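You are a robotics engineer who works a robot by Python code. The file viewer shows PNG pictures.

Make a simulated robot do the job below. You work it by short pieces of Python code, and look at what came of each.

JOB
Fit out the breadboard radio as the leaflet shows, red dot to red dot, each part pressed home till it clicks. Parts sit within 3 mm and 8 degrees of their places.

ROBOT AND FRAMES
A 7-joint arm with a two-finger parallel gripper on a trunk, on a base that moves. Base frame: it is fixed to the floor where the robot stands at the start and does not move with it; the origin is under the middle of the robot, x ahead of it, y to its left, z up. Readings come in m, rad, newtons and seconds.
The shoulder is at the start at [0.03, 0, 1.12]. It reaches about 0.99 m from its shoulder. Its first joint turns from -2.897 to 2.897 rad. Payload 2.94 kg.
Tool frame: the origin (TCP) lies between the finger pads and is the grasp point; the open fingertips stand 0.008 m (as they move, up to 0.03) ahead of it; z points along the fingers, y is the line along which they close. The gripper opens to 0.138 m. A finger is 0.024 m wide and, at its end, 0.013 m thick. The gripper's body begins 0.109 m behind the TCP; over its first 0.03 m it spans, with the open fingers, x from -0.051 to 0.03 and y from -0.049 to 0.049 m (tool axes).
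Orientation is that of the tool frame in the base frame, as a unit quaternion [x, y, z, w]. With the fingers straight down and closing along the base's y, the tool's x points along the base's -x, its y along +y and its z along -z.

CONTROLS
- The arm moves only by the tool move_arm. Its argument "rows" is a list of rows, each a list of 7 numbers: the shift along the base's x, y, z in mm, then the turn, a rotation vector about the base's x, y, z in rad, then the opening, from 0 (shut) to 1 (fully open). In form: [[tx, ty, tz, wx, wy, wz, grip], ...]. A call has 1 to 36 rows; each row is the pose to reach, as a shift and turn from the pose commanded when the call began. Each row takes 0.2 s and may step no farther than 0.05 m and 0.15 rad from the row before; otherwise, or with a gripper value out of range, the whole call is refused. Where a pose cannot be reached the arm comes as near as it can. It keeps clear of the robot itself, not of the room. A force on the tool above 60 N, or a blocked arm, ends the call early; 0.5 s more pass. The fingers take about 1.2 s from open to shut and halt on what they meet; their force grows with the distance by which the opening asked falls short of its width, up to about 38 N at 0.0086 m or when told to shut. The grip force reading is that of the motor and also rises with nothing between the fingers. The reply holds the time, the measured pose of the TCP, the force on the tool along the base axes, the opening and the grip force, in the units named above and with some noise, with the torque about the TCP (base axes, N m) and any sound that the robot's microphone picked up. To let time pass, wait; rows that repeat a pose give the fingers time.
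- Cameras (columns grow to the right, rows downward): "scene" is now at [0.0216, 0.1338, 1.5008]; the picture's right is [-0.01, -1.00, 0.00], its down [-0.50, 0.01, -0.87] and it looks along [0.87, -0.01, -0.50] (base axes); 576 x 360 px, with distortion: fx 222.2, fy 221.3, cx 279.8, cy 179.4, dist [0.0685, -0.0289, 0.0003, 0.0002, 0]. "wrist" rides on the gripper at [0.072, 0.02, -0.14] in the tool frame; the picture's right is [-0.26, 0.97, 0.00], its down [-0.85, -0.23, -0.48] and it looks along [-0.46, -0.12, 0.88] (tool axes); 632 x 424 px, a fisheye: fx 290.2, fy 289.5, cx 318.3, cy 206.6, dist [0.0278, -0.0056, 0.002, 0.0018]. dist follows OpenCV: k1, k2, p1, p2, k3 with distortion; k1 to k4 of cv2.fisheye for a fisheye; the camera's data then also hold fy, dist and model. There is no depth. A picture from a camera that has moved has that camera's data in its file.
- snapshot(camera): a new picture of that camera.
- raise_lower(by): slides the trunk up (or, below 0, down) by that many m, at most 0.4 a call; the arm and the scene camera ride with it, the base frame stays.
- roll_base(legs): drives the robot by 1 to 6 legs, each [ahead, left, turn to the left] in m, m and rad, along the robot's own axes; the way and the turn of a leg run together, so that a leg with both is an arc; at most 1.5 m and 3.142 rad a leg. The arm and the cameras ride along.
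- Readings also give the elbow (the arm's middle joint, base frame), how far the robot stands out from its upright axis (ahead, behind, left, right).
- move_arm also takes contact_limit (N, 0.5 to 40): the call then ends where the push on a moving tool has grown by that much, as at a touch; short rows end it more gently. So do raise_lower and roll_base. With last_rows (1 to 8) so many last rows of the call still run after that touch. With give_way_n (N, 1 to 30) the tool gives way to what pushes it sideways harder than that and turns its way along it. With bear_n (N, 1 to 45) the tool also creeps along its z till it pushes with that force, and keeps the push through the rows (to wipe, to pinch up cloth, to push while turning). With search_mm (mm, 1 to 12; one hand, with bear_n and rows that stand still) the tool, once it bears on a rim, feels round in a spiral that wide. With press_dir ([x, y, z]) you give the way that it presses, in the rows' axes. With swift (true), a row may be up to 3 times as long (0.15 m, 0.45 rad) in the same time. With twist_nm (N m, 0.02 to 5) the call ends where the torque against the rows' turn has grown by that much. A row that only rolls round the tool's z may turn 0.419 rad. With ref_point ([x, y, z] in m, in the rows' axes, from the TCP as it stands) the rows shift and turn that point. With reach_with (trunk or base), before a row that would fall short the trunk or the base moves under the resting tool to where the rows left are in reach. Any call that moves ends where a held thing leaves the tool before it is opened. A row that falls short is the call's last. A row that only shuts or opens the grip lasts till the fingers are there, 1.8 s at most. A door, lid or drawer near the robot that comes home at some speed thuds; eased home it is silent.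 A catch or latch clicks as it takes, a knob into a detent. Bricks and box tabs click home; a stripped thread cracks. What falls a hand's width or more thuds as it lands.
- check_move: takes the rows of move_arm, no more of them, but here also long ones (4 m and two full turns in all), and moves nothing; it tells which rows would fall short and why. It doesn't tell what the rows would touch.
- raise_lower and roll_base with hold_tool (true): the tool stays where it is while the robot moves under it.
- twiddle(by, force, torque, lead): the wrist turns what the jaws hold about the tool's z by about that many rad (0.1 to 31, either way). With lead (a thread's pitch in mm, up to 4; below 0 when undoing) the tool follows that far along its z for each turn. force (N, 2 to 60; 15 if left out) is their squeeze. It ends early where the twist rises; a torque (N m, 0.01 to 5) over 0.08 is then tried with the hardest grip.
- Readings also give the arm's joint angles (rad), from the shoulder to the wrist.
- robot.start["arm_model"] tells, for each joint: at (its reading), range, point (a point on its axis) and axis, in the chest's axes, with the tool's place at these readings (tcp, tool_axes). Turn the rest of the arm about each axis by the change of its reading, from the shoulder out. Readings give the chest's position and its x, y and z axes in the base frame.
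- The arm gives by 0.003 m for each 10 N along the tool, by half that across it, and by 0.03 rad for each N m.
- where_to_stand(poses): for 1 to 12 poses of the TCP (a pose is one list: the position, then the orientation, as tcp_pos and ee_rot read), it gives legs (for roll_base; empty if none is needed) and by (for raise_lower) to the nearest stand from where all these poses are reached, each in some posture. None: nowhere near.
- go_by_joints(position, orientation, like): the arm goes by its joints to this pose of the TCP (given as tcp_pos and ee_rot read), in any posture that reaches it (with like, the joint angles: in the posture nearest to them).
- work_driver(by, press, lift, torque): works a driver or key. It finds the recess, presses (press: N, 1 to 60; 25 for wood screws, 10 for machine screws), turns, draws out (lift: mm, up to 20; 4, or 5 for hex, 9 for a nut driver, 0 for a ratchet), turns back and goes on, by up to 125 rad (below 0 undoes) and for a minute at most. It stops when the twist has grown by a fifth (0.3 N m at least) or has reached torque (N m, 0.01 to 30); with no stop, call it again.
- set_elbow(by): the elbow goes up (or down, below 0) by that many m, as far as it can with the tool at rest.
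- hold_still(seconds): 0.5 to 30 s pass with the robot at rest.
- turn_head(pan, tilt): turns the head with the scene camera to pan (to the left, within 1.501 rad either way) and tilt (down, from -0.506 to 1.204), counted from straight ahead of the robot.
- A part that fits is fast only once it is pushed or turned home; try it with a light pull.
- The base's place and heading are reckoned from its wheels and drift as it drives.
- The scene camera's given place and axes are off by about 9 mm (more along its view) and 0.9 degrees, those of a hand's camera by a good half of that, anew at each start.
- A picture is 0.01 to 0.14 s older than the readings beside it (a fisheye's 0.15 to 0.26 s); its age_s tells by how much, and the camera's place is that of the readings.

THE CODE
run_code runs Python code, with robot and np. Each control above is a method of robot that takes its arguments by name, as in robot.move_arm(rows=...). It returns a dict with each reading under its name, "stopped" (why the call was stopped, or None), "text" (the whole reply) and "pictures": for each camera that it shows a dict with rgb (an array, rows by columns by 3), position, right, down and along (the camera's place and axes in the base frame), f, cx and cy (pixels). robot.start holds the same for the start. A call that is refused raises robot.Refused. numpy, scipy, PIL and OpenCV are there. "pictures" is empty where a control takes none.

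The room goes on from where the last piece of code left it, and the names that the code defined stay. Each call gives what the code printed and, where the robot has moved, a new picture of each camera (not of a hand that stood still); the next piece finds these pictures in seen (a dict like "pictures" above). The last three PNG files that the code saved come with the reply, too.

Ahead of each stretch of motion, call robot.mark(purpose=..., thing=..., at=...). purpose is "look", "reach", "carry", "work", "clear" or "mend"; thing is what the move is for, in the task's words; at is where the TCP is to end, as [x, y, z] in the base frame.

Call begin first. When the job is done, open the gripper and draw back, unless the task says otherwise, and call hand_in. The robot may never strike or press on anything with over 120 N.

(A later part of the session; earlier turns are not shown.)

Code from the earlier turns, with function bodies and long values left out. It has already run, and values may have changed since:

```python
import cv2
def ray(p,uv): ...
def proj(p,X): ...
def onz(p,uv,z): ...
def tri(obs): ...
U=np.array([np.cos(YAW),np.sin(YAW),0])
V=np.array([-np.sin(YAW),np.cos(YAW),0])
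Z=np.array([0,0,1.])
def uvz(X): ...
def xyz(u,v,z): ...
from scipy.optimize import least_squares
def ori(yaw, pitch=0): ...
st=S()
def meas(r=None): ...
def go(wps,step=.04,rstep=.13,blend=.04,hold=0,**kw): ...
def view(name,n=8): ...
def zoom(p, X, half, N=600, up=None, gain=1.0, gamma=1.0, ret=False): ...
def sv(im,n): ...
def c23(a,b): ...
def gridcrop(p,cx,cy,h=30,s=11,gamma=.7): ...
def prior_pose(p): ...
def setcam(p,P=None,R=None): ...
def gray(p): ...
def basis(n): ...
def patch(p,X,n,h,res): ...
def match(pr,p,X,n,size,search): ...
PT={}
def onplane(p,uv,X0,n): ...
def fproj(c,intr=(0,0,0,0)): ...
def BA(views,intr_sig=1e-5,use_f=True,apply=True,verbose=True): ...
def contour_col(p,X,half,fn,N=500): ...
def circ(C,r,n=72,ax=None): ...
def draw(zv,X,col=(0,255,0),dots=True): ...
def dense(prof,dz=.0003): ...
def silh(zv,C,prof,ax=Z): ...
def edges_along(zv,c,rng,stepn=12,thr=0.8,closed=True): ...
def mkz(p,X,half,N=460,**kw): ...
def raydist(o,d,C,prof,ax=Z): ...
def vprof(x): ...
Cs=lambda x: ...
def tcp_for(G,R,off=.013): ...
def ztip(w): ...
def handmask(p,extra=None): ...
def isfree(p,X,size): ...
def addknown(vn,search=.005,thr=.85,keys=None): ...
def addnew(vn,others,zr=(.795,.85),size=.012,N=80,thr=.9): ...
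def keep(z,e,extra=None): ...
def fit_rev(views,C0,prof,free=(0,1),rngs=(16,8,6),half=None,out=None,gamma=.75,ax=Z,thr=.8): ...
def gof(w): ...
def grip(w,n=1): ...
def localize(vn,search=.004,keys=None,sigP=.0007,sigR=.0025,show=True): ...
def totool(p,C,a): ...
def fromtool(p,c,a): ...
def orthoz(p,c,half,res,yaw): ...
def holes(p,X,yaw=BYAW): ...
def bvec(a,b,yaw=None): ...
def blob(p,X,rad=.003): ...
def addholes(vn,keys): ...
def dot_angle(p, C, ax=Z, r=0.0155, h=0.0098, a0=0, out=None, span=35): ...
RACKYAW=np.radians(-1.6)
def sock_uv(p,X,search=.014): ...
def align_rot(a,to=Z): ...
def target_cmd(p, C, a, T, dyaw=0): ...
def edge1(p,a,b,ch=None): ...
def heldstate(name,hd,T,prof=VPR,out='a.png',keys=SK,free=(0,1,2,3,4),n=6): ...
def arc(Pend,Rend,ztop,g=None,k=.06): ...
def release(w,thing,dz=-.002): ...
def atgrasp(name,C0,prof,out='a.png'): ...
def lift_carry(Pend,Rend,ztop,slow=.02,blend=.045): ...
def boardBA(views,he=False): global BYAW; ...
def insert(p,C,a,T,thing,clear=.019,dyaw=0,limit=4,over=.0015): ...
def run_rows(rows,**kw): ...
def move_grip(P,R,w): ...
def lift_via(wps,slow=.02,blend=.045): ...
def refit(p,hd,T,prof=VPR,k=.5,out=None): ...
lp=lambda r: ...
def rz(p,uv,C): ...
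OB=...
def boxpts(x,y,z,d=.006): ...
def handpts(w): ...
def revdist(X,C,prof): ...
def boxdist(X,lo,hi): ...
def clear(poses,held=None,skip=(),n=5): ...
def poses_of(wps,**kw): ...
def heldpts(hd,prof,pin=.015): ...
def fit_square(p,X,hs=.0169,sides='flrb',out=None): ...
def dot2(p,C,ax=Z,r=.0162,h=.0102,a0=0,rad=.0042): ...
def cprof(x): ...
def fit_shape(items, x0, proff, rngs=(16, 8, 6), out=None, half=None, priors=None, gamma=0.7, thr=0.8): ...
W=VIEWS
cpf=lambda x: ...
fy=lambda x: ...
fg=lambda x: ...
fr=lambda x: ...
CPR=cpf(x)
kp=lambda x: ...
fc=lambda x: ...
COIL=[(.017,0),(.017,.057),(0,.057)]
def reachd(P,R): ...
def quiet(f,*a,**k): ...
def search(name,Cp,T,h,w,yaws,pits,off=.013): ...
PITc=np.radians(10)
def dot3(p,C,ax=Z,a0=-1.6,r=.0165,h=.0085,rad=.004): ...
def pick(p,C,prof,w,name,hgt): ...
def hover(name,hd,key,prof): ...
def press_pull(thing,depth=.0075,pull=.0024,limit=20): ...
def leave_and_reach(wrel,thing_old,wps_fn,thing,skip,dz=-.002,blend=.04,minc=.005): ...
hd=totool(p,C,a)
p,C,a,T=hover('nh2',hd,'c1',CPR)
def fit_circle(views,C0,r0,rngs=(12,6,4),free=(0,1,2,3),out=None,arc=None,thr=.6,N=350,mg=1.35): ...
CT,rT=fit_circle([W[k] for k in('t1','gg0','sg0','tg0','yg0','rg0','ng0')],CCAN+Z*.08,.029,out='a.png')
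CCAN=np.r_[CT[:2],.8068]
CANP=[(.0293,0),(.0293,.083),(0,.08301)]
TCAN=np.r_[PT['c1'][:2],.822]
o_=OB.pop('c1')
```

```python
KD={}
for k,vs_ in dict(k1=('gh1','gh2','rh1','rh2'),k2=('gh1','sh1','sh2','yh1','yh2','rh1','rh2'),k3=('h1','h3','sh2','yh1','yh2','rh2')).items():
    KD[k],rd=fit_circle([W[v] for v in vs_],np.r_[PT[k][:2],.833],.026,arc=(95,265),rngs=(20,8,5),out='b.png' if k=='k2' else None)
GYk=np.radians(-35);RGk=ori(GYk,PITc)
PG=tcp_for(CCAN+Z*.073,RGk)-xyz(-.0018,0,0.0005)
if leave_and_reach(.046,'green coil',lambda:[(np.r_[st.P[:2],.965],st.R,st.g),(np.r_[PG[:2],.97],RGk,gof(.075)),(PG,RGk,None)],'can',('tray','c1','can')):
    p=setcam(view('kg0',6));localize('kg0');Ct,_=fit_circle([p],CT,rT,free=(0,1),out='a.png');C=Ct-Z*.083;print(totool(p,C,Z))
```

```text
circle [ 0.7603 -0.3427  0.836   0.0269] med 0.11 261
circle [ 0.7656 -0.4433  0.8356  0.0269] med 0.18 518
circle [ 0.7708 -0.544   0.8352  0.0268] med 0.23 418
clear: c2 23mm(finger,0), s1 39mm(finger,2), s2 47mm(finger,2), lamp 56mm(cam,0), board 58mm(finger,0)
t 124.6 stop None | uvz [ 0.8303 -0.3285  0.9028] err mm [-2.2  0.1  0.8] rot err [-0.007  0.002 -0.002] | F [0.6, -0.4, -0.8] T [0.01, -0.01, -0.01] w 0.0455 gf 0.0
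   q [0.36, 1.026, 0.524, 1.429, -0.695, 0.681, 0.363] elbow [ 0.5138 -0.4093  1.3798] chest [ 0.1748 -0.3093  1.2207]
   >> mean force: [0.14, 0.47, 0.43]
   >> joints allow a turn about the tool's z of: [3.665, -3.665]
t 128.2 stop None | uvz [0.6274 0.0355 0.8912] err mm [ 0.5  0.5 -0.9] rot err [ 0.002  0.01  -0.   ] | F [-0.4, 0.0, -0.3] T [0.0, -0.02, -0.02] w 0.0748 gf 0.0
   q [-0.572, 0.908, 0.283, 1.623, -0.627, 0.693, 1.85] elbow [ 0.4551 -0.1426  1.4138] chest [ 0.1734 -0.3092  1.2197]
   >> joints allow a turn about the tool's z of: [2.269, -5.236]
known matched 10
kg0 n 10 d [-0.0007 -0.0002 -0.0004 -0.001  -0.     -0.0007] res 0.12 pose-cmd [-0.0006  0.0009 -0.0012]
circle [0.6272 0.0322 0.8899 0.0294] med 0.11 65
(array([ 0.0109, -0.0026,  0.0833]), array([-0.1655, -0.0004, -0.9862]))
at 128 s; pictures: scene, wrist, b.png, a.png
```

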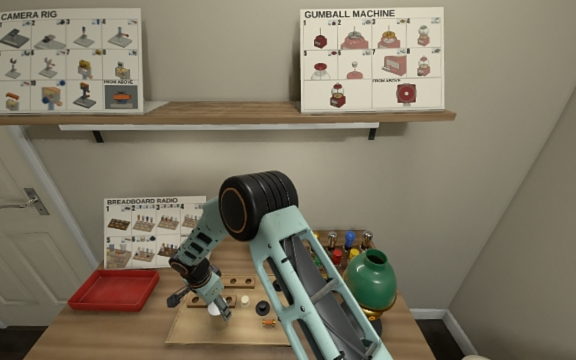

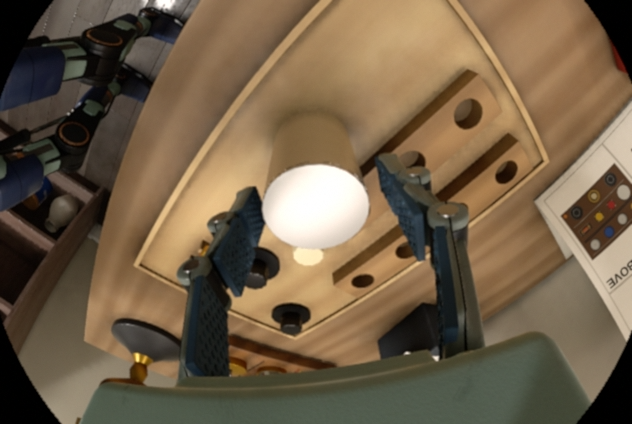

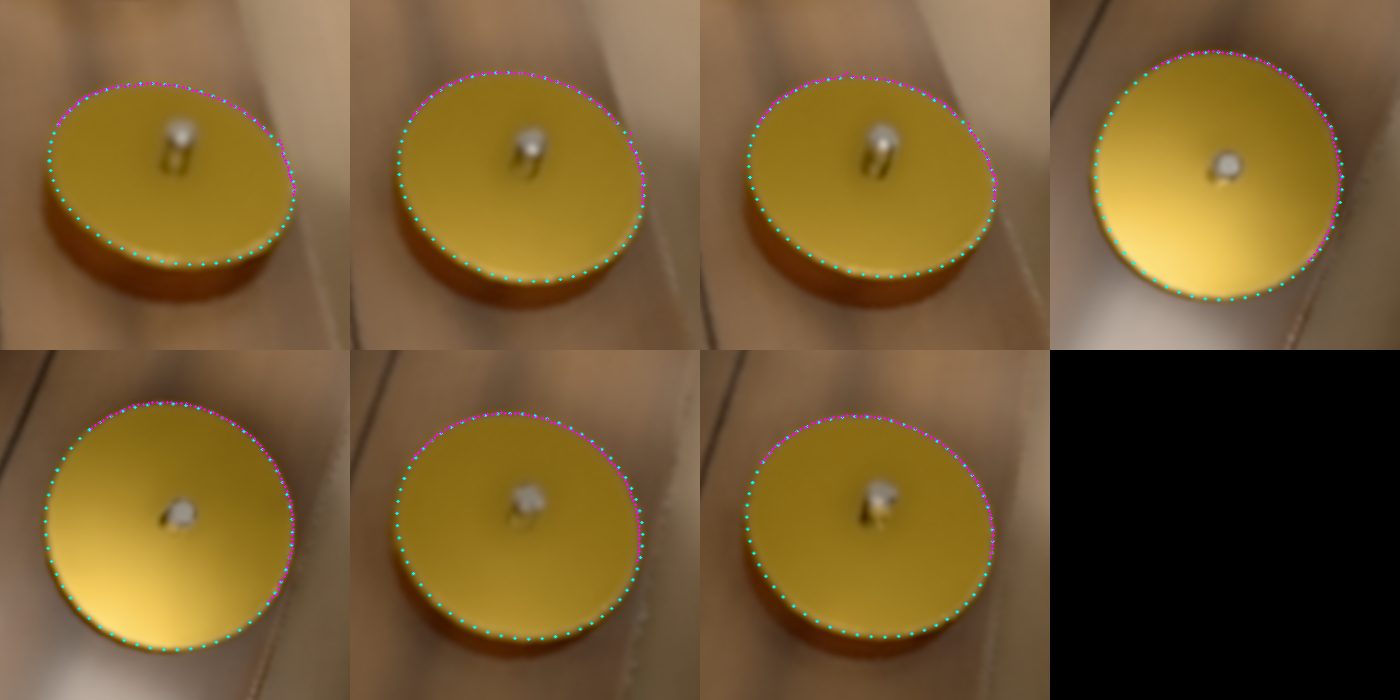

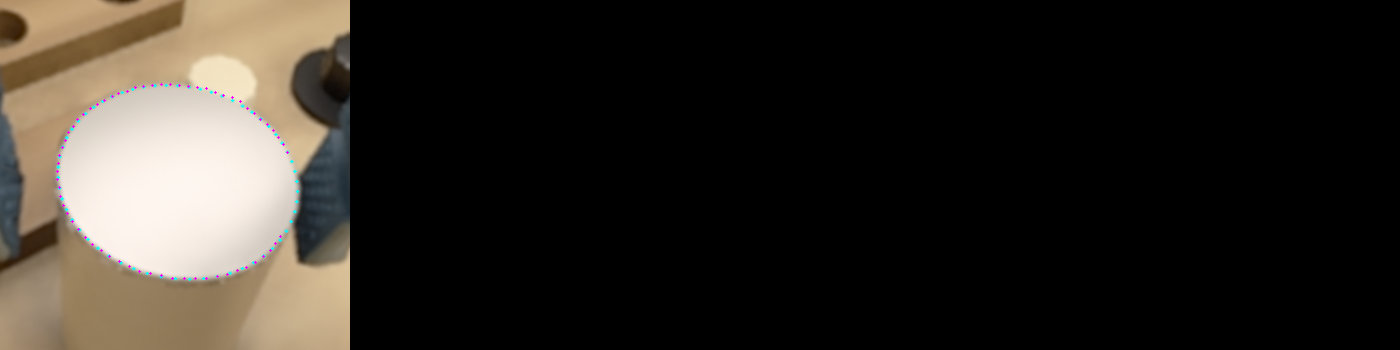

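```python
r=move_grip(st.P+st.R.apply([-.001,-.0025,0]),st.R,.051)
q=setcam(view('kg1',6));localize('kg1');Ct,_=fit_circle([q],Ct,rT,free=(0,1));C=Ct-Z*.083;hd=totool(q,C,Z);print(hd)
RP=RGk;Pt=TCAN-RP.apply(hd[0])-xyz(-.0015,0,0)
wps=[(np.r_[st.P[:2],.975],st.R,None),(xyz(.80,-.22,1.025),RP,None),(np.r_[Pt[:2],1.025],RP,None),(Pt+Z*.082,RP,None)]
d=clear(poses_of(wps,blend=.04),heldpts(hd,CANP,0),skip=('tray','can'))
if d>.006:
    robot.mark(purpose='carry',thing='can',at=list(map(float,Pt)))
    r=lift_via(wps,blend=.04)
    p=setcam(view('kh1',8))
    for k in KD: X,_=fit_circle([p],KD[k],.0269,free=(0,1),arc=(95,265));print(uvz(X-KD[k])*1000)
    C,a=refit(p,hd,TCAN,CANP,k=1,out='a.png')
```

```text
t 129.5 stop None | uvz [0.6265 0.0338 0.892 ] err mm [ 0.2  1.4 -0.3] rot err [-0.002  0.004 -0.   ] | F [-0.8, -0.5, 2.4] T [0.13, 0.03, 0.03] w 0.0588 gf 32.9
   q [-0.574, 0.901, 0.279, 1.63, -0.627, 0.693, 1.852] elbow [ 0.4535 -0.141   1.4169] chest [ 0.1733 -0.3094  1.2197]
   >> mean force: [-0.03, 0.09, 2.95]
   >> joints allow a turn about the tool's z of: [2.269, -5.236]
known matched 10
kg1 n 10 d [-0.001  -0.0004  0.0008 -0.0008 -0.0012 -0.0005] res 0.17 pose-cmd [-0.001   0.001   0.0006]
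circle [0.6268 0.032  0.8899 0.0294] med 0.18 51
(array([ 0.0126, -0.0002,  0.0851]), array([-0.1705, -0.002 , -0.9854]))
clear: c1 9mm(held,35), s1 21mm(held,34), c2 30mm(held,35), shelf 32mm(wrist,31), s2 51mm(held,34)
t 133.4 stop None | uvz [ 0.8314 -0.3267  0.9912] err mm [-2.2  0.6  1.2] rot err [-0.006  0.004 -0.003] | F [0.8, 0.4, 0.4] T [0.0, -0.03, -0.02] w 0.0588 gf 33.5
   q [0.185, 0.855, 0.339, 1.375, -0.483, 0.857, 0.934] elbow [ 0.4964 -0.3538  1.4355] chest [ 0.1724 -0.3074  1.2189]
   >> joints allow a turn about the tool's z of: [2.967, -4.189]
circle [ 0.7617 -0.3426  0.836   0.0269] med 0.11 75
[1.4227 0.1042 0.    ]
circle [ 0.767  -0.4433  0.8356  0.0269] med 0.18 75
[ 1.4028 -0.0779  0.    ]
circle [ 0.7722 -0.5444  0.8352  0.0269] med 0.16 71
[ 1.3396 -0.3855  0.    ]
fit [ 0.8325 -0.3286  0.9046] tilt deg [1.19 1.55] med mm 0.2 n 73
axis [ 0.029  -0.017   0.9994] off mm [-1.3555  0.228  82.6189]
at 133 s; pictures: scene, wrist, a.png
```

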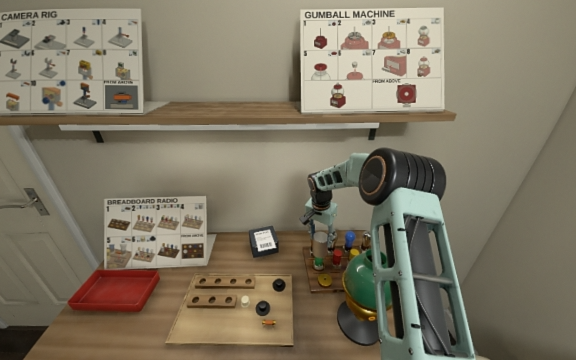

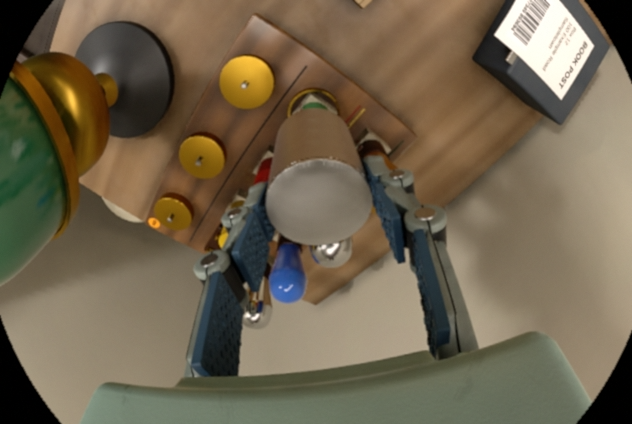

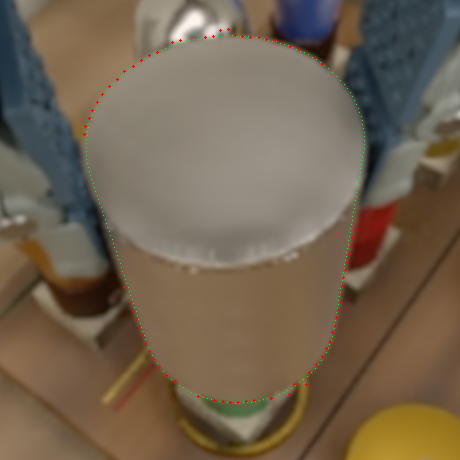

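```python
def canpose(p,hd,out=None):
    C0,a0=fromtool(p,*hd)
    Ct,_=fit_circle([p],C0+a0*.083,rT,free=(0,1),rngs=(6,4),out=out)
    Cb,_=fit_circle([p],C0,.0293,free=(0,1),arc=(-70,70),rngs=(8,5),thr=.4,out=out and 'b.png')
    print('top dev',uvz(Ct-C0-a0*.083)*1000,'base dev',uvz(Cb-C0)*1000);a=(Ct-Cb)/np.linalg.norm(Ct-Cb);print('axis',uvz(a),uvz(a0));return Cb,a,a0
def boardoff(p,ks=('k1','k2')):
    d=np.mean([quiet(fit_circle,[p],KD[k],.0269,free=(0,1),arc=(95,265))[0][0]-KD[k] for k in ks],0);print('board off',uvz(d)*1000);return d
C,a,a0=canpose(p,hd);T=TCAN+boardoff(p)
Pt,Rt=target_cmd(p,C,(a+a0)/2,T)
r=go([(Pt+Z*.072,Rt,None),(Pt+Z*.021,None,None)],step=.012,blend=.004)
p=setcam(view('kh2',8));C,a,a0=canpose(p,hd,'a.png');T=TCAN+boardoff(p);print('off',uvz(C-T)*1000)
fit_circle([p],np.r_[T[:2],.831],.0272,free=(0,1),arc=(-50,50),rngs=(4,4),out='c.png');print(uvz(T))
```

```text
circle [ 0.8338 -0.3279  0.9876  0.0294] med 0.29 42
circle [ 0.8328 -0.3288  0.9046  0.0293] med 0.11 63
top dev [-0.0658  0.8009  0.    ] base dev [-0.9212  0.229   0.    ]
axis [0.0123 0.0106 0.9999] [0.002  0.0037 1.    ]
board off [1.4128 0.0132 0.    ]
t 135.3 stop None | uvz [ 0.8332 -0.3299  0.9286] err mm [-2.2 -1.9  0.2] rot err [ 0.001  0.002 -0.005] | F [-0.4, -0.3, -1.0] T [-0.01, -0.02, 0.04] w 0.0588 gf 33.2
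   q [0.183, 0.955, 0.323, 1.386, -0.529, 0.744, 0.97] elbow [ 0.5123 -0.359   1.397 ] chest [ 0.1726 -0.3075  1.2185]
   >> joints allow a turn about the tool's z of: [2.967, -4.189]
circle [ 0.8364 -0.3304  0.9255  0.0294] med 0.11 36
circle [ 0.8357 -0.3293  0.8425  0.0293] med 0.11 75
top dev [ 0.5736 -0.3264 -0.    ] base dev [-0.9475 -0.0055  0.    ]
axis [ 0.0094 -0.0133  0.9999] [-0.0089 -0.0094  0.9999]
board off [1.7127 0.3037 0.    ]
off [ 0.0983 -0.7468 20.5466]
circle [ 0.8361 -0.3276  0.831   0.0272] med 0.11 41
[ 0.8356 -0.3286  0.822 ]
at 135 s; pictures: scene, wrist, a.png, b.png, c.png
```

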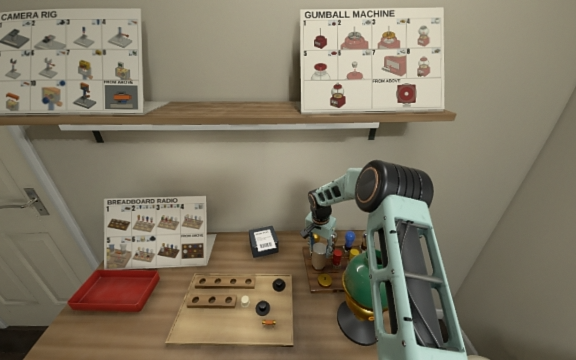

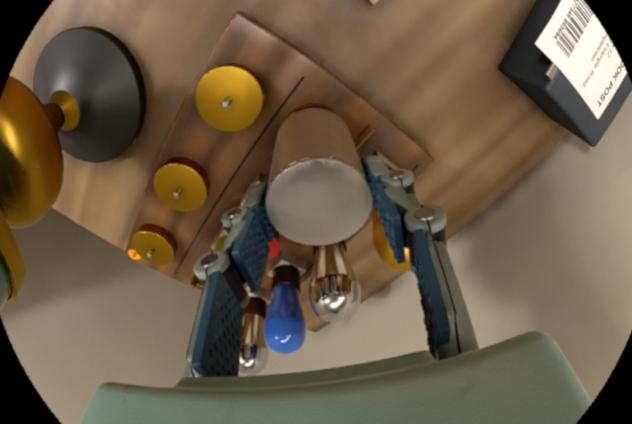

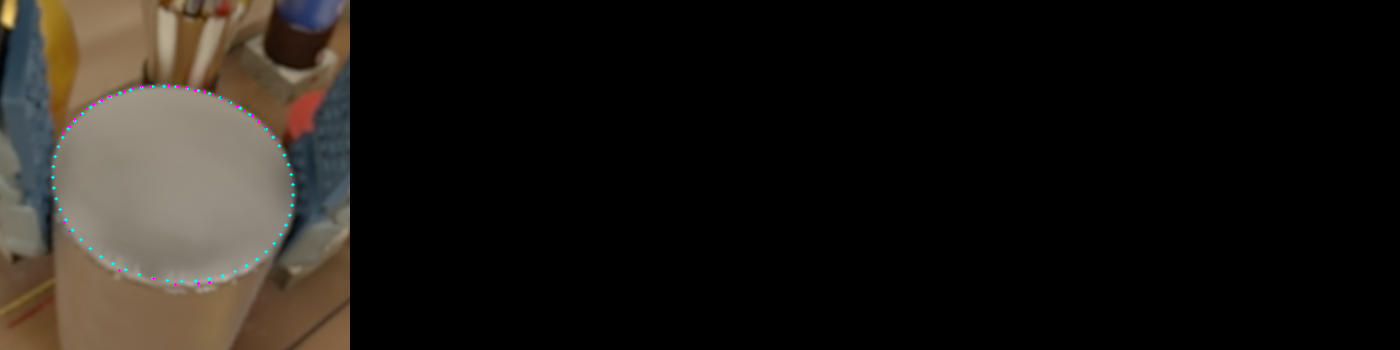

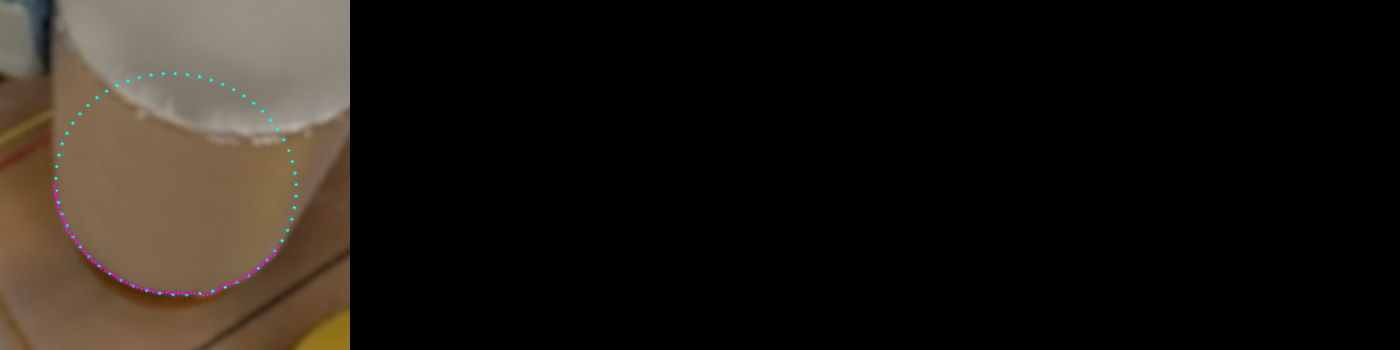

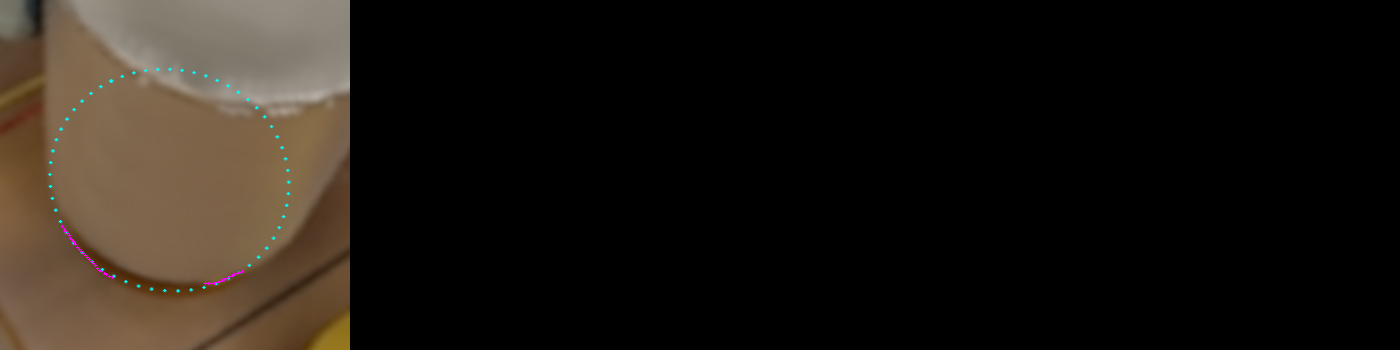

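```python
am=(a+a0)/2;am/=np.linalg.norm(am);C=C+xyz(.0003,0,0)
if insert(p,C,am,T,'can',clear=.016,over=.002): press_pull('can',pull=.002)
p=setcam(view('kh3',8));C,a,a0=canpose(p,hd,'a.png');T=TCAN+boardoff(p);print('off',uvz(C-T)*1000)
```

```text
t 137.3 stop stopped in row 8: the force on the tool changed by as much as was asked; the commanded pose now lies on the row's line, as far along as the tool got | uvz [ 0.8325 -0.3265  0.9158] err mm [-2.5 -0.2 -0. ] rot err [ 0.     0.004 -0.004] | F [-0.4, -0.4, 0.4] T [-0.03, -0.01, -0.02] w 0.0588 gf 33.5
   q [0.162, 0.974, 0.3, 1.384, -0.539, 0.724, 0.99] elbow [ 0.5146 -0.3536  1.3989] chest [ 0.1726 -0.3075  1.2185]
   >> joints allow a turn about the tool's z of: [2.967, -4.363]
   >> stopped in row 8: the force on the tool changed by as much as was asked; the commanded pose now lies on the row's line, as far along as the tool got
height over seat mm 8.0
circle [ 0.8358 -0.3284  0.9126  0.0294] med 0.09 37
circle [ 0.8348 -0.3277  0.8296  0.0293] med 0.07 75
top dev [ 0.77   -0.5627 -0.    ] base dev [-0.8272  0.1581  0.    ]
axis [ 0.0123 -0.0074  0.9999] [-0.007   0.0013  1.    ]
board off [1.7401 0.5232 0.    ]
off [-0.7774  0.6053  7.5637]
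at 137 s; pictures: scene, wrist, a.png, b.png
```

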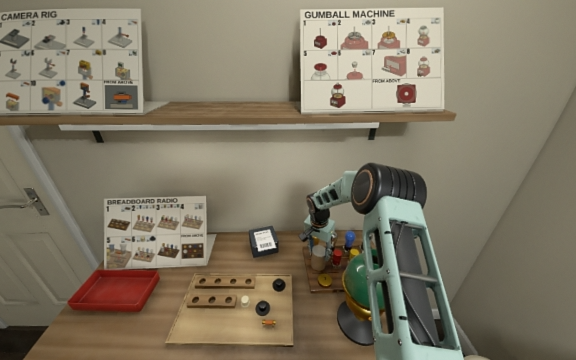

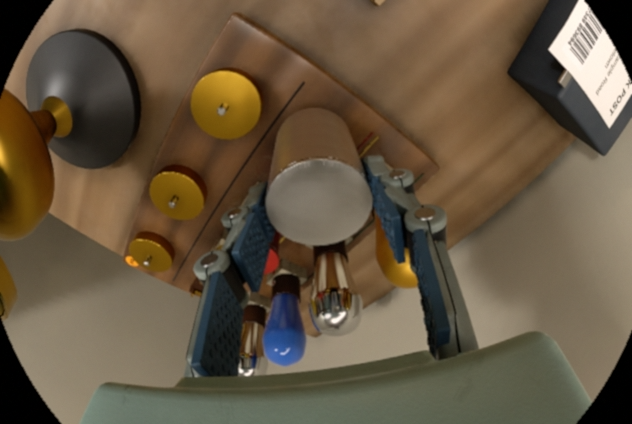

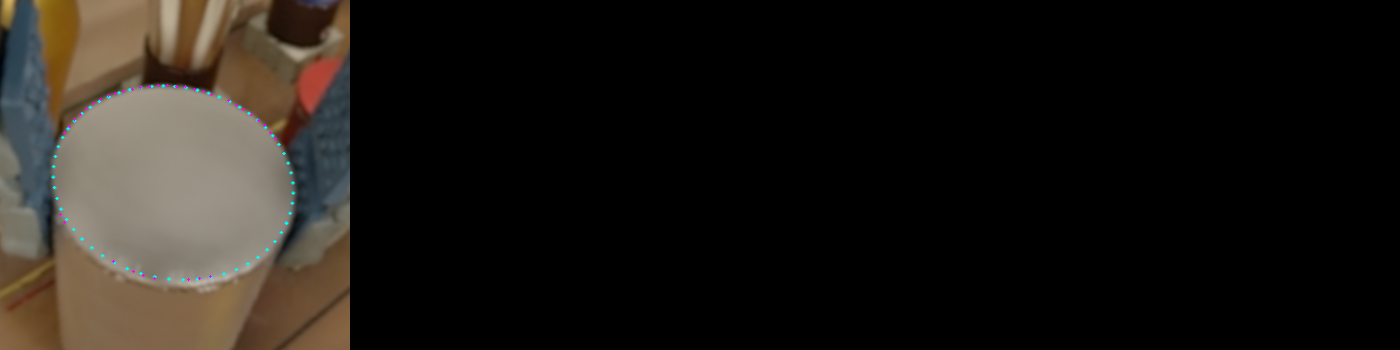

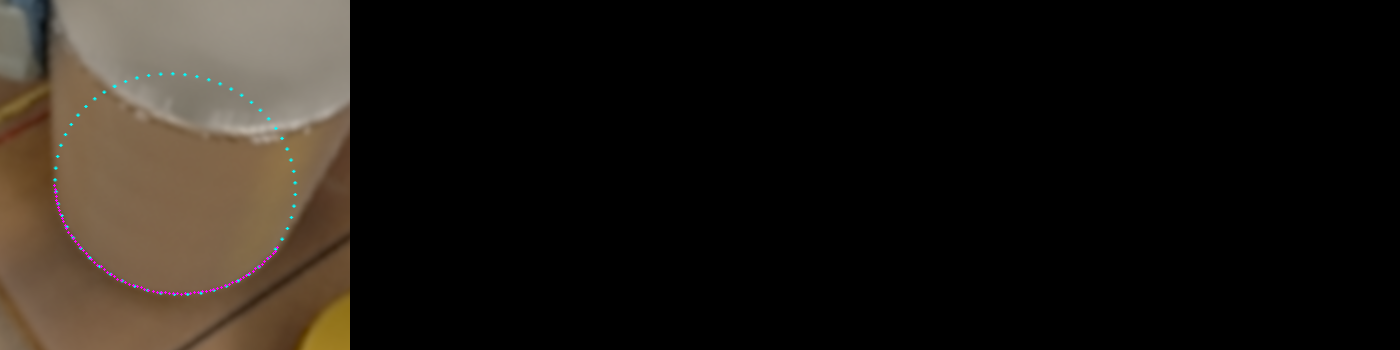

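```python
d=(T-C)*[1,1,0];st.Pt=np.r_[(st.P+d)[:2],st.Pt[2]]
r=go([(st.P+d,None,None),(st.Pt-Z*.002,None,None)],step=.0015,blend=.0002,contact_limit=6)
print('height',(meas()[0][2]-st.Pt[2])*1000)
p=setcam(view('kh4',8));C,a,a0=canpose(p,hd);T=TCAN+boardoff(p);print('off',uvz(C-T)*1000)
```

```text
t 138.8 stop stopped in row 5: the force on the tool changed by as much as was asked; the commanded pose now lies on the row's line, as far along as the tool got | uvz [ 0.8324 -0.3268  0.916 ] err mm [-2.6 -0.5  0.2] rot err [-0.002  0.007 -0.004] | F [0.1, -0.2, 0.5] T [-0.07, 0.01, -0.01] w 0.0588 gf 33.1
   q [0.161, 0.979, 0.3, 1.374, -0.536, 0.731, 0.986] elbow [ 0.52   -0.3498  1.3908] chest [ 0.1725 -0.3075  1.2185]
   >> joints allow a turn about the tool's z of: [2.967, -4.363]
   >> stopped in row 5: the force on the tool changed by as much as was asked; the commanded pose now lies on the row's line, as far along as the tool got
height 8.158199880824668
circle [ 0.8361 -0.3288  0.9127  0.0294] med 0.11 37
circle [ 0.8349 -0.3283  0.8297  0.0293] med 0.06 75
top dev [ 0.7255 -0.6073 -0.    ] base dev [-0.8469  0.1586  0.    ]
axis [ 0.0142 -0.006   0.9999] [-0.0048  0.0032  1.    ]
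board off [ 0.8099 -0.2337  0.    ]
off [0.2106 0.7986 7.6942]
at 139 s; pictures: scene, wrist
```

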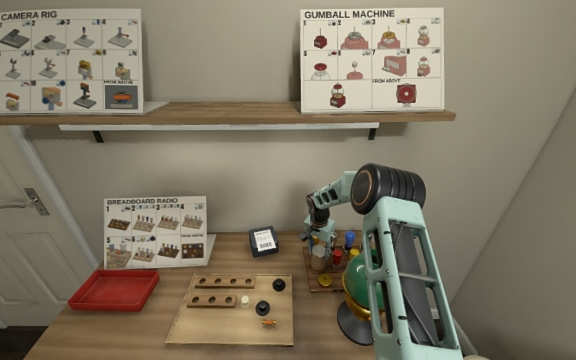

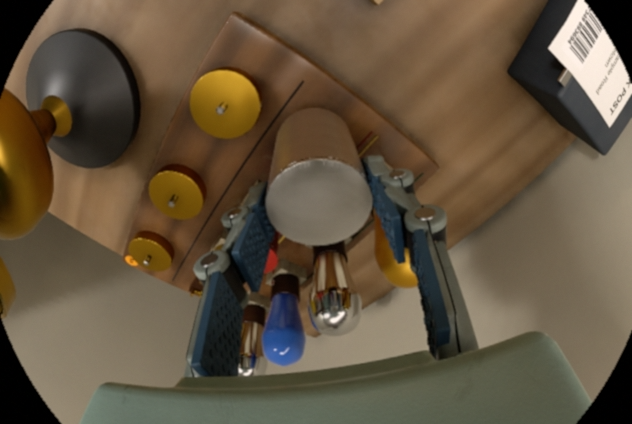

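```python
st.P=np.r_[st.Pt[:2],st.P[2]]
d=(T-C)*[1,1,0]+xyz(.0002,0,0)
robot.mark(purpose='work',thing='can',at=list(map(float,st.Pt+d)))
r=run_rows([[float(d[0]*1000),float(d[1]*1000),0.2,0,0,0,st.g]])
Rk=st.R;Pk=st.P.copy()
r=run_rows([[0,0,0,0,0,0,st.g]]*5,bear_n=12,search_mm=2,press_dir=[0,0,-1])
print('height',(meas()[0][2]-st.Pt[2])*1000)
p=setcam(view('kh5',8));C,a,a0=canpose(p,hd);T=TCAN+boardoff(p);print('off',uvz(C-T)*1000)
```

```text
t 139.2 stop None | uvz [ 0.8327 -0.3269  0.9158] err mm [-3.1  0.8 -0.2] rot err [-0.     0.006 -0.   ] | F [-1.1, -1.3, -0.2] T [-0.02, 0.0, -0.01] w 0.0588 gf 33.5
   q [0.161, 0.979, 0.298, 1.375, -0.536, 0.73, 0.986] elbow [ 0.518  -0.3515  1.3943] chest [ 0.1726 -0.3075  1.2185]
   >> joints allow a turn about the tool's z of: [2.967, -4.363]
t 141.3 stop stopped in row 5: it sank and bears again, or is held from two sides; the commanded pose is now the measured one | uvz [ 0.8338 -0.3283  0.9072] err mm [0. 0. 0.] rot err [0. 0. 0.] | F [-2.2, -1.3, 3.0] T [-0.04, 0.05, 0.03] w 0.0588 gf 32.6
   q [0.164, 0.995, 0.297, 1.37, -0.531, 0.717, 0.979] elbow [ 0.5192 -0.3541  1.3878] chest [ 0.1733 -0.308   1.2184]
   >> mean force: [-0.54, -1.39, 5.19]
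   >> joints allow a turn about the tool's z of: [2.967, -4.363]
   >> the tool went since the first touch: [0.0004, -0.0011, -0.0008]
   >> heard: snap
   >> stopped in row 5: it sank and bears again, or is held from two sides; the commanded pose is now the measured one
height -0.641800119175362
circle [ 0.8366 -0.3302  0.9044  0.0294] med 0.12 36
circle [ 0.8354 -0.3293  0.8214  0.0293] med 0.16 75
top dev [ 0.7493 -0.4311 -0.    ] base dev [-1.0092  0.1268  0.    ]
axis [ 0.0155 -0.0111  0.9998] [-0.0057 -0.0044  1.    ]
board off [ 1.403  -0.6194  0.    ]
off [ 0.0951  0.2179 -0.5553]
at 141 s; pictures: scene, wrist
```

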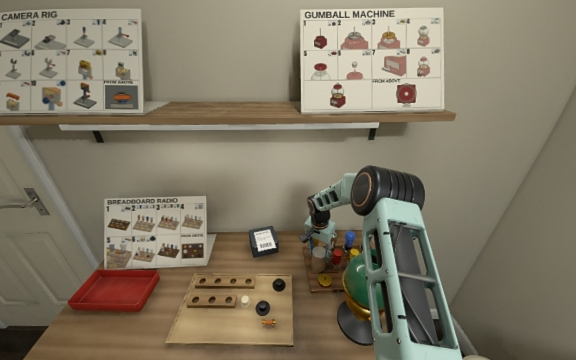

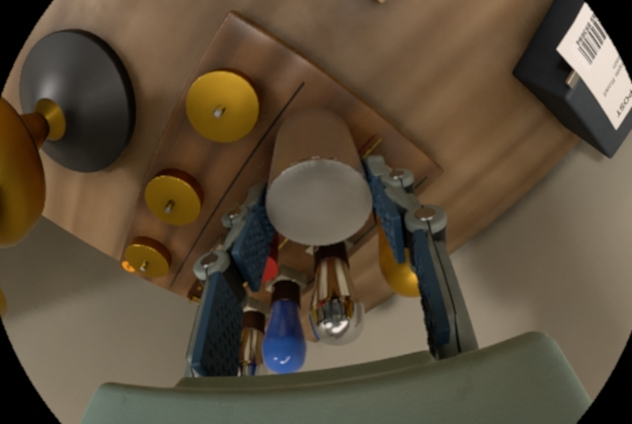

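```python
z=meas()[0][2]
r=go([(st.P+Z*.0026,None,None)],step=.003,hold=2);print('rose',meas()[0][2]-z)
XR,e=tri([(W['t3'],c23(319,271)),(W['g1'],(114.5,150)),(W['rg0'],(175,238)),(W['ng0'],(70,156)),(W['t1'],c23(303,287))]);print(uvz(XR),e)
XH,e=tri([(W['h1'],c23(478,336)),(W['h3'],(194,166)),(W['th1'],(258,53)),(W['th2'],(251,61))]);print(uvz(XH),e)
ZR=[zoom(W[k],XR,.032,460,up=U,gamma=.7,ret=True) for k in('t1','t3','g1','g2','rg0','ng0')]
sv(np.vstack([np.hstack([z['rgb'] for z in ZR[i:i+3]]) for i in(0,3)]),'a.png')
ZH=[zoom(W[k],XH,.036,460,up=U,gamma=.55,ret=True) for k in('h1','h3','sh1','sh2','th1','th2')]
sv(np.vstack([np.hstack([z['rgb'] for z in ZH[i:i+3]]) for i in(0,3)]),'b.png')
```

```text
t 142.0 stop None | uvz [ 0.8339 -0.3283  0.9072] err mm [ 0.1 -0.  -2.6] rot err [-0.002  0.002 -0.   ] | F [-2.1, -1.4, -4.1] T [0.01, -0.01, -0.02] w 0.0588 gf 32.9
   q [0.164, 0.993, 0.297, 1.37, -0.531, 0.717, 0.977] elbow [ 0.5192 -0.3541  1.3878] chest [ 0.1732 -0.3084  1.219 ]
   >> mean force: [-1.75, -1.29, -4.08]
   >> joints allow a turn about the tool's z of: [2.967, -4.363]
rose 0.0
[ 0.6134 -0.1313  0.8199] [array([0.1, 0.8]), array([ 0.4, -0.5]), array([-0.9, -0. ]), array([-0. ,  0.6]), array([ 0.6, -0.3])]
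[ 0.847  -0.5509  0.8364] [array([1.1, 1.4]), array([ 0.1, -0.4]), array([ 0.2, -1.4]), array([-1. , -0.5])]
at 142 s; pictures: scene, wrist, a.png, b.png
```

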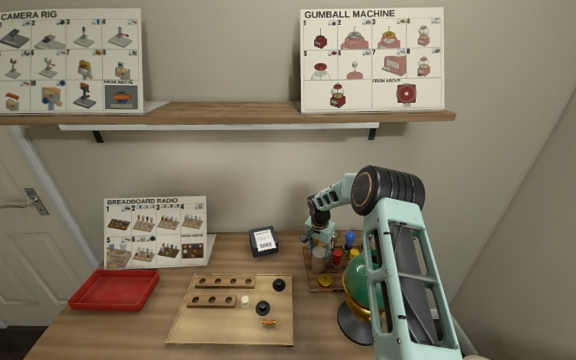

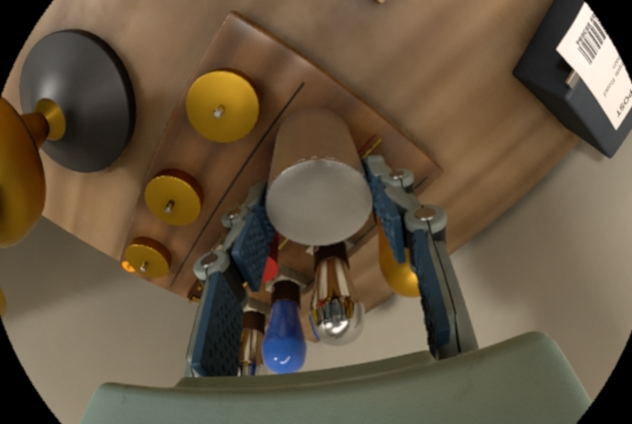

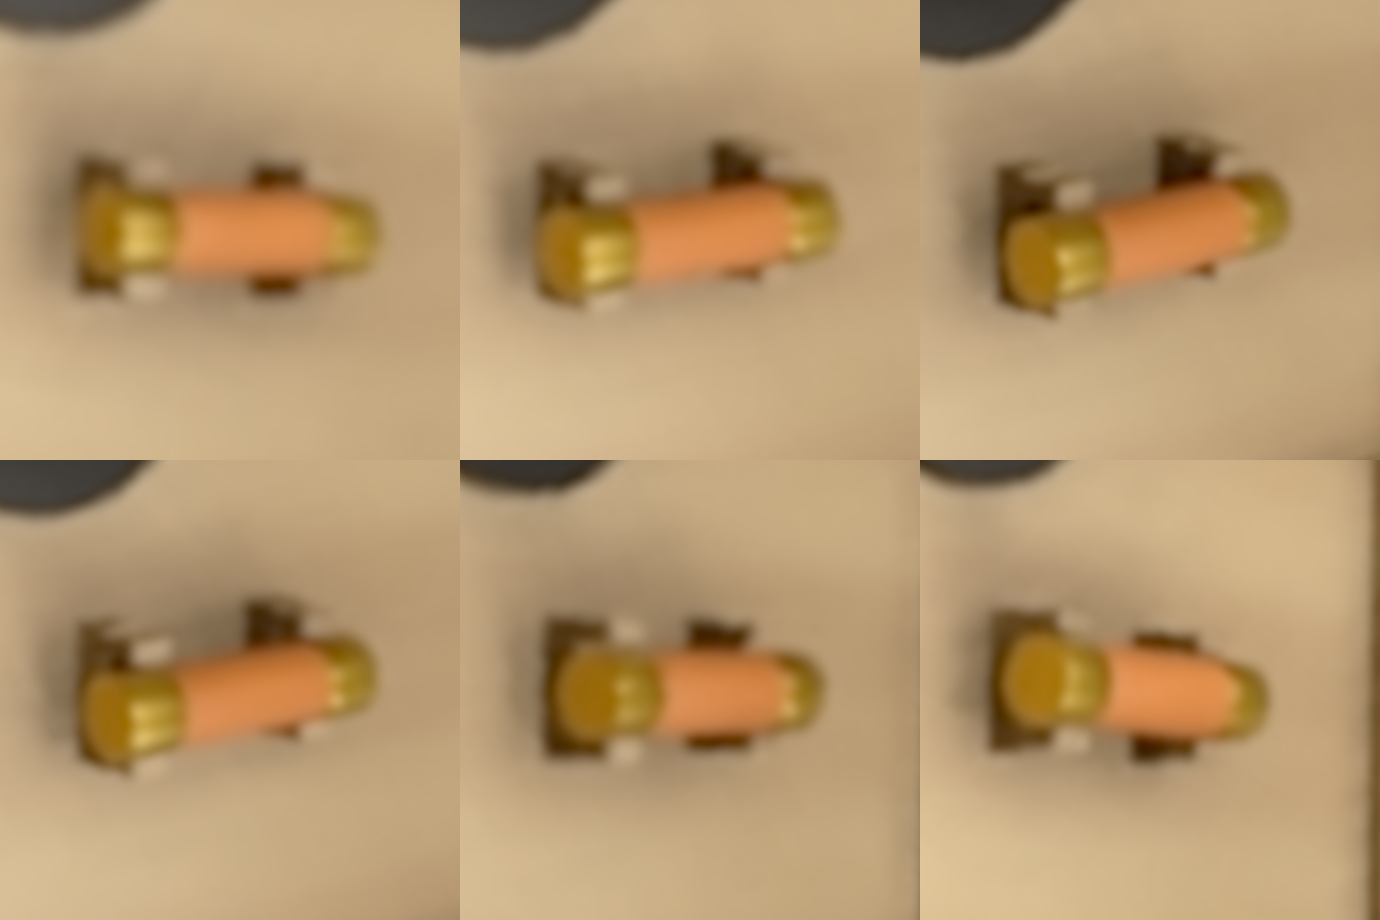

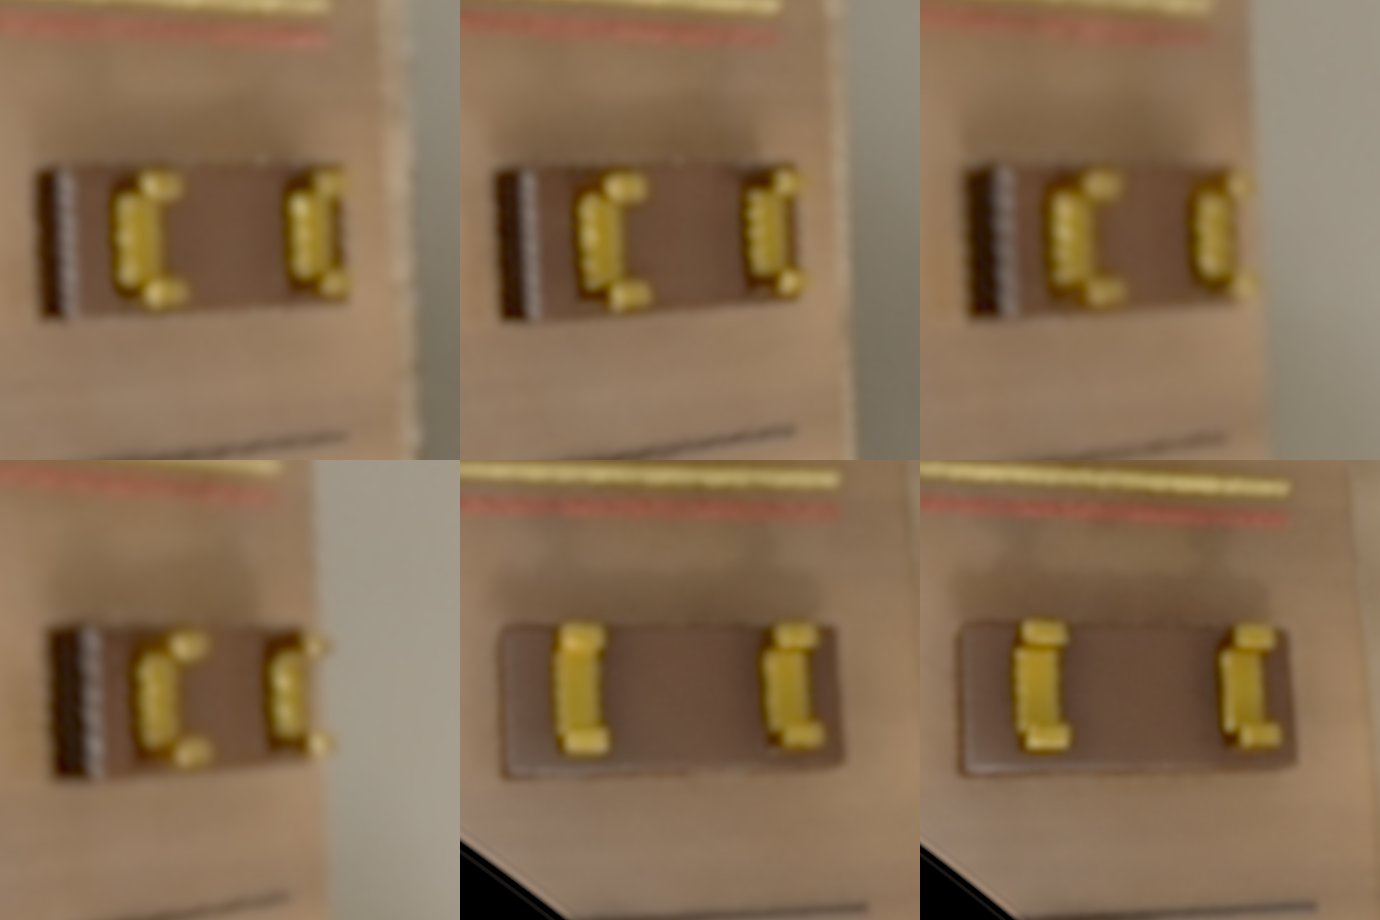

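```python
def shiftview(p,d): setcam(p,p['pose'][0]-d,p['pose'][1])
for k in('th1','th2'):
    X=fit_square(W[k],PT['c3']);shiftview(W[k],X-PT['c3'])
ZH2=[dict(z,position=W[k]['position']) for z,k in zip(ZH,('h1','h3','sh1','sh2','th1','th2'))]
def trz(Zs,pts):
    obs=[(Zs[i],(a[0]-460*(i%3),a[1]-460*(i//3))) for i,a in enumerate(pts) if a]
    X,e=tri(obs);return X,np.abs(e).max()
HH={}
for n,pts in dict(lipLB=[(160,184),(624,187),(1102,184),(188,645),(581,636),(1044,632)],lipLF=[(165,294),(629,295),(1105,293),(192,753),(586,742),(1047,737)],lipRB=[(331,182),(789,181),None,None,(796,635),(1254,637)],lipRF=[(335,285),(793,283),None,None,(801,736),(1259,735)],
   flL=[(138,241),(601,242),(1072,239),(157,698),(580,690),(1037,686)],flR=[(309,235),(765,233),None,None,(787,688),(1242,687)],
   hLF=[(66,318),(531,320),(1006,318),(94,778),(504,778),(961,775)],hLB=[(59,168),(521,168),(1000,166),(86,627),(502,626),(960,624)],hRF=[(349,301),(803,297),None,None,(846,765),(1297,767)]).items():
    HH[n],e=trz(ZH2,pts);print(n,uvz(HH[n]),e)
XH=np.mean([HH[k] for k in HH if k[:3]=='lip'],0);print('lips centre',uvz(XH),'board frame from c3',(XH-PT['c3'])@bvec(1,0),(XH-PT['c3'])@bvec(0,1))
for n,pts in dict(pLB=[(148,170),(606,186),(1073,191),(151,651),(626,629),(1072,619)],pLF=[(146,289),(604,302),None,(149,768),(624,749),(1069,735)],pRF=[(317,287),(773,272),None,(313,732),(766,744),None],endL=[(106,231),(563,252),(1031,262),(109,717),(588,692),(1034,679)]).items():
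    HH[n],e=trz(ZR,pts);print(n,uvz(HH[n]),e)
for k in KD:
    obs=[]
    for v,uv in dict(k1=[('gh1',(134.5,66)),('rh1',(277,23.5)),('rh2',(269.5,22.3)),('gh2',(114.5,83))],k2=[('yh1',(247,60.3)),('yh2',(237,68)),('rh1',(212.5,141)),('rh2',(199.5,154)),('sh2',(112,111))],k3=[('yh1',(199,171.5)),('yh2',(188,189)),('h3',(110.5,134)),('h1',c23(312,274))])[k]: obs.append((W[v],uv))
    print(k,uvz(tri(obs)[0]))
```

```text
square off mm [0.592  0.9682] n 27 med 0.019214186651687958
square off mm [0.7685 0.7355] n 28 med 0.01778716891088312
lipLB [ 0.853  -0.5335  0.8419] 0.9
lipLF [ 0.8369 -0.5343  0.8419] 1.7
lipRB [ 0.855  -0.5677  0.8411] 1.6
lipRF [ 0.8388 -0.5679  0.8419] 2.1
flL [ 0.8453 -0.5341  0.8355] 4.7
flR [ 0.8471 -0.5674  0.8361] 3.3
hLF [ 0.8329 -0.5235  0.832 ] 4.1
hLB [ 0.8557 -0.5225  0.8314] 2.7
hRF [ 0.8359 -0.5784  0.8331] 3.3
lips centre [ 0.8459 -0.5508  0.8417] board frame from c3 0.00012480716802658218 -0.0767336974543061
pLB [ 0.6219 -0.1169  0.8202] 10.4
pLF [ 0.6059 -0.1159  0.8207] 11.6
pRF [ 0.6054 -0.1446  0.8225] 2.7
endL [ 0.6136 -0.1103  0.8194] 10.7
k1 [ 0.7607 -0.3435  0.8457]
k2 [ 0.766  -0.4431  0.848 ]
k3 [ 0.7711 -0.5428  0.8474]
at 142 s; pictures: none, as the robot has not moved
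```

```python
sv(np.vstack([np.hstack([gridcrop(W['h1'],275,190,20,12),gridcrop(W['h1'],355,170,20,12)]),np.hstack([gridcrop(W['ng0'],275,190,20,12),gridcrop(W['ng0'],360,170,20,12)])]),'a.png')
rprof=lambda x:[(0,0),(x[3],1e-5),(x[3],x[4]),(0,x[4]+1e-5)]
def segdist(o,D,C,ax,r,L):
    # signed distance of rays to a cylinder, by sampling along the ray
    t0=(C-o)@D.T;t=t0[:,None]+np.linspace(-.03,.03,601)[None];X=o+t[...,None]*D[:,None]-C
    h=X@ax;rad=np.linalg.norm(X-h[...,None]*ax,axis=2);a=abs(h)-L/2;b=rad-r
    return (np.minimum(np.maximum(a,b),0)+np.hypot(np.maximum(a,0),np.maximum(b,0))).min(1)
def fit_res(views,C0,yaw0,r=.006,L=.044,free=(0,1,2,3,4,5),out=None,rngs=(14,8,6),roll0=0):
    x=np.r_[uvz(C0),yaw0,r,L,roll0];zs=[mkz(p,C0,.032,460,gamma=.7,up=U) for p in views]
    axf=lambda x:bvec(0,np.cos(x[6]),x[3])+Z*np.sin(x[6])
    for rng in rngs:
        E=[keep(z,edges_along(z,silh(z,xyz(*x[:3])-axf(x)*x[5]/2,[(x[4],0),(x[4],x[5])],axf(x)+1e-4*Z),rng,6,.5)) for z in zs];Ds=[ray(z,e) for z,e in zip(zs,E)]
        def f(y):
            xx=x.copy();xx[list(free)]=y
            return np.concatenate([segdist(z['position'],D,xyz(*xx[:3]),axf(xx),xx[4],xx[5]) for z,D in zip(zs,Ds)])/.0002
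        rr=least_squares(f,x[list(free)],loss='cauchy',x_scale=.001);x[list(free)]=rr.x
    print('res',x[:3],'yaw',np.degrees(x[3]).round(2),x[4:],'med',round(np.median(abs(rr.fun))*.2,2))
    if out:
        for z,e in zip(zs,E):
            for q in silh(z,xyz(*x[:3])-axf(x)*x[5]/2,[(x[4],0),(x[4],x[5])],axf(x)+1e-4*Z)[::4]: z['rgb'][int(q[1]),int(q[0])]=(0,255,255)
            for q in e: cv2.circle(z['rgb'],(int(q[0]),int(q[1])),1,(0,0,255),-1)
        ims=[z['rgb'] for z in zs];ims+=[0*ims[0]]*(-len(ims)%3 if len(ims)>3 else 0)
        sv(np.vstack([np.hstack(ims[i:i+3]) for i in range(0,len(ims),3)]),out)
    return xyz(*x[:3]),x
XR,xr=fit_res([W[k] for k in('t1','t3','g1','g2','rg0','ng0')],XR,RACKYAW,out='b.png')
```

```text
res [ 0.6131 -0.1296  0.8212] yaw -1.75 [0.0058 0.0461 0.    ] med 0.25
at 142 s; pictures: a.png, b.png
```

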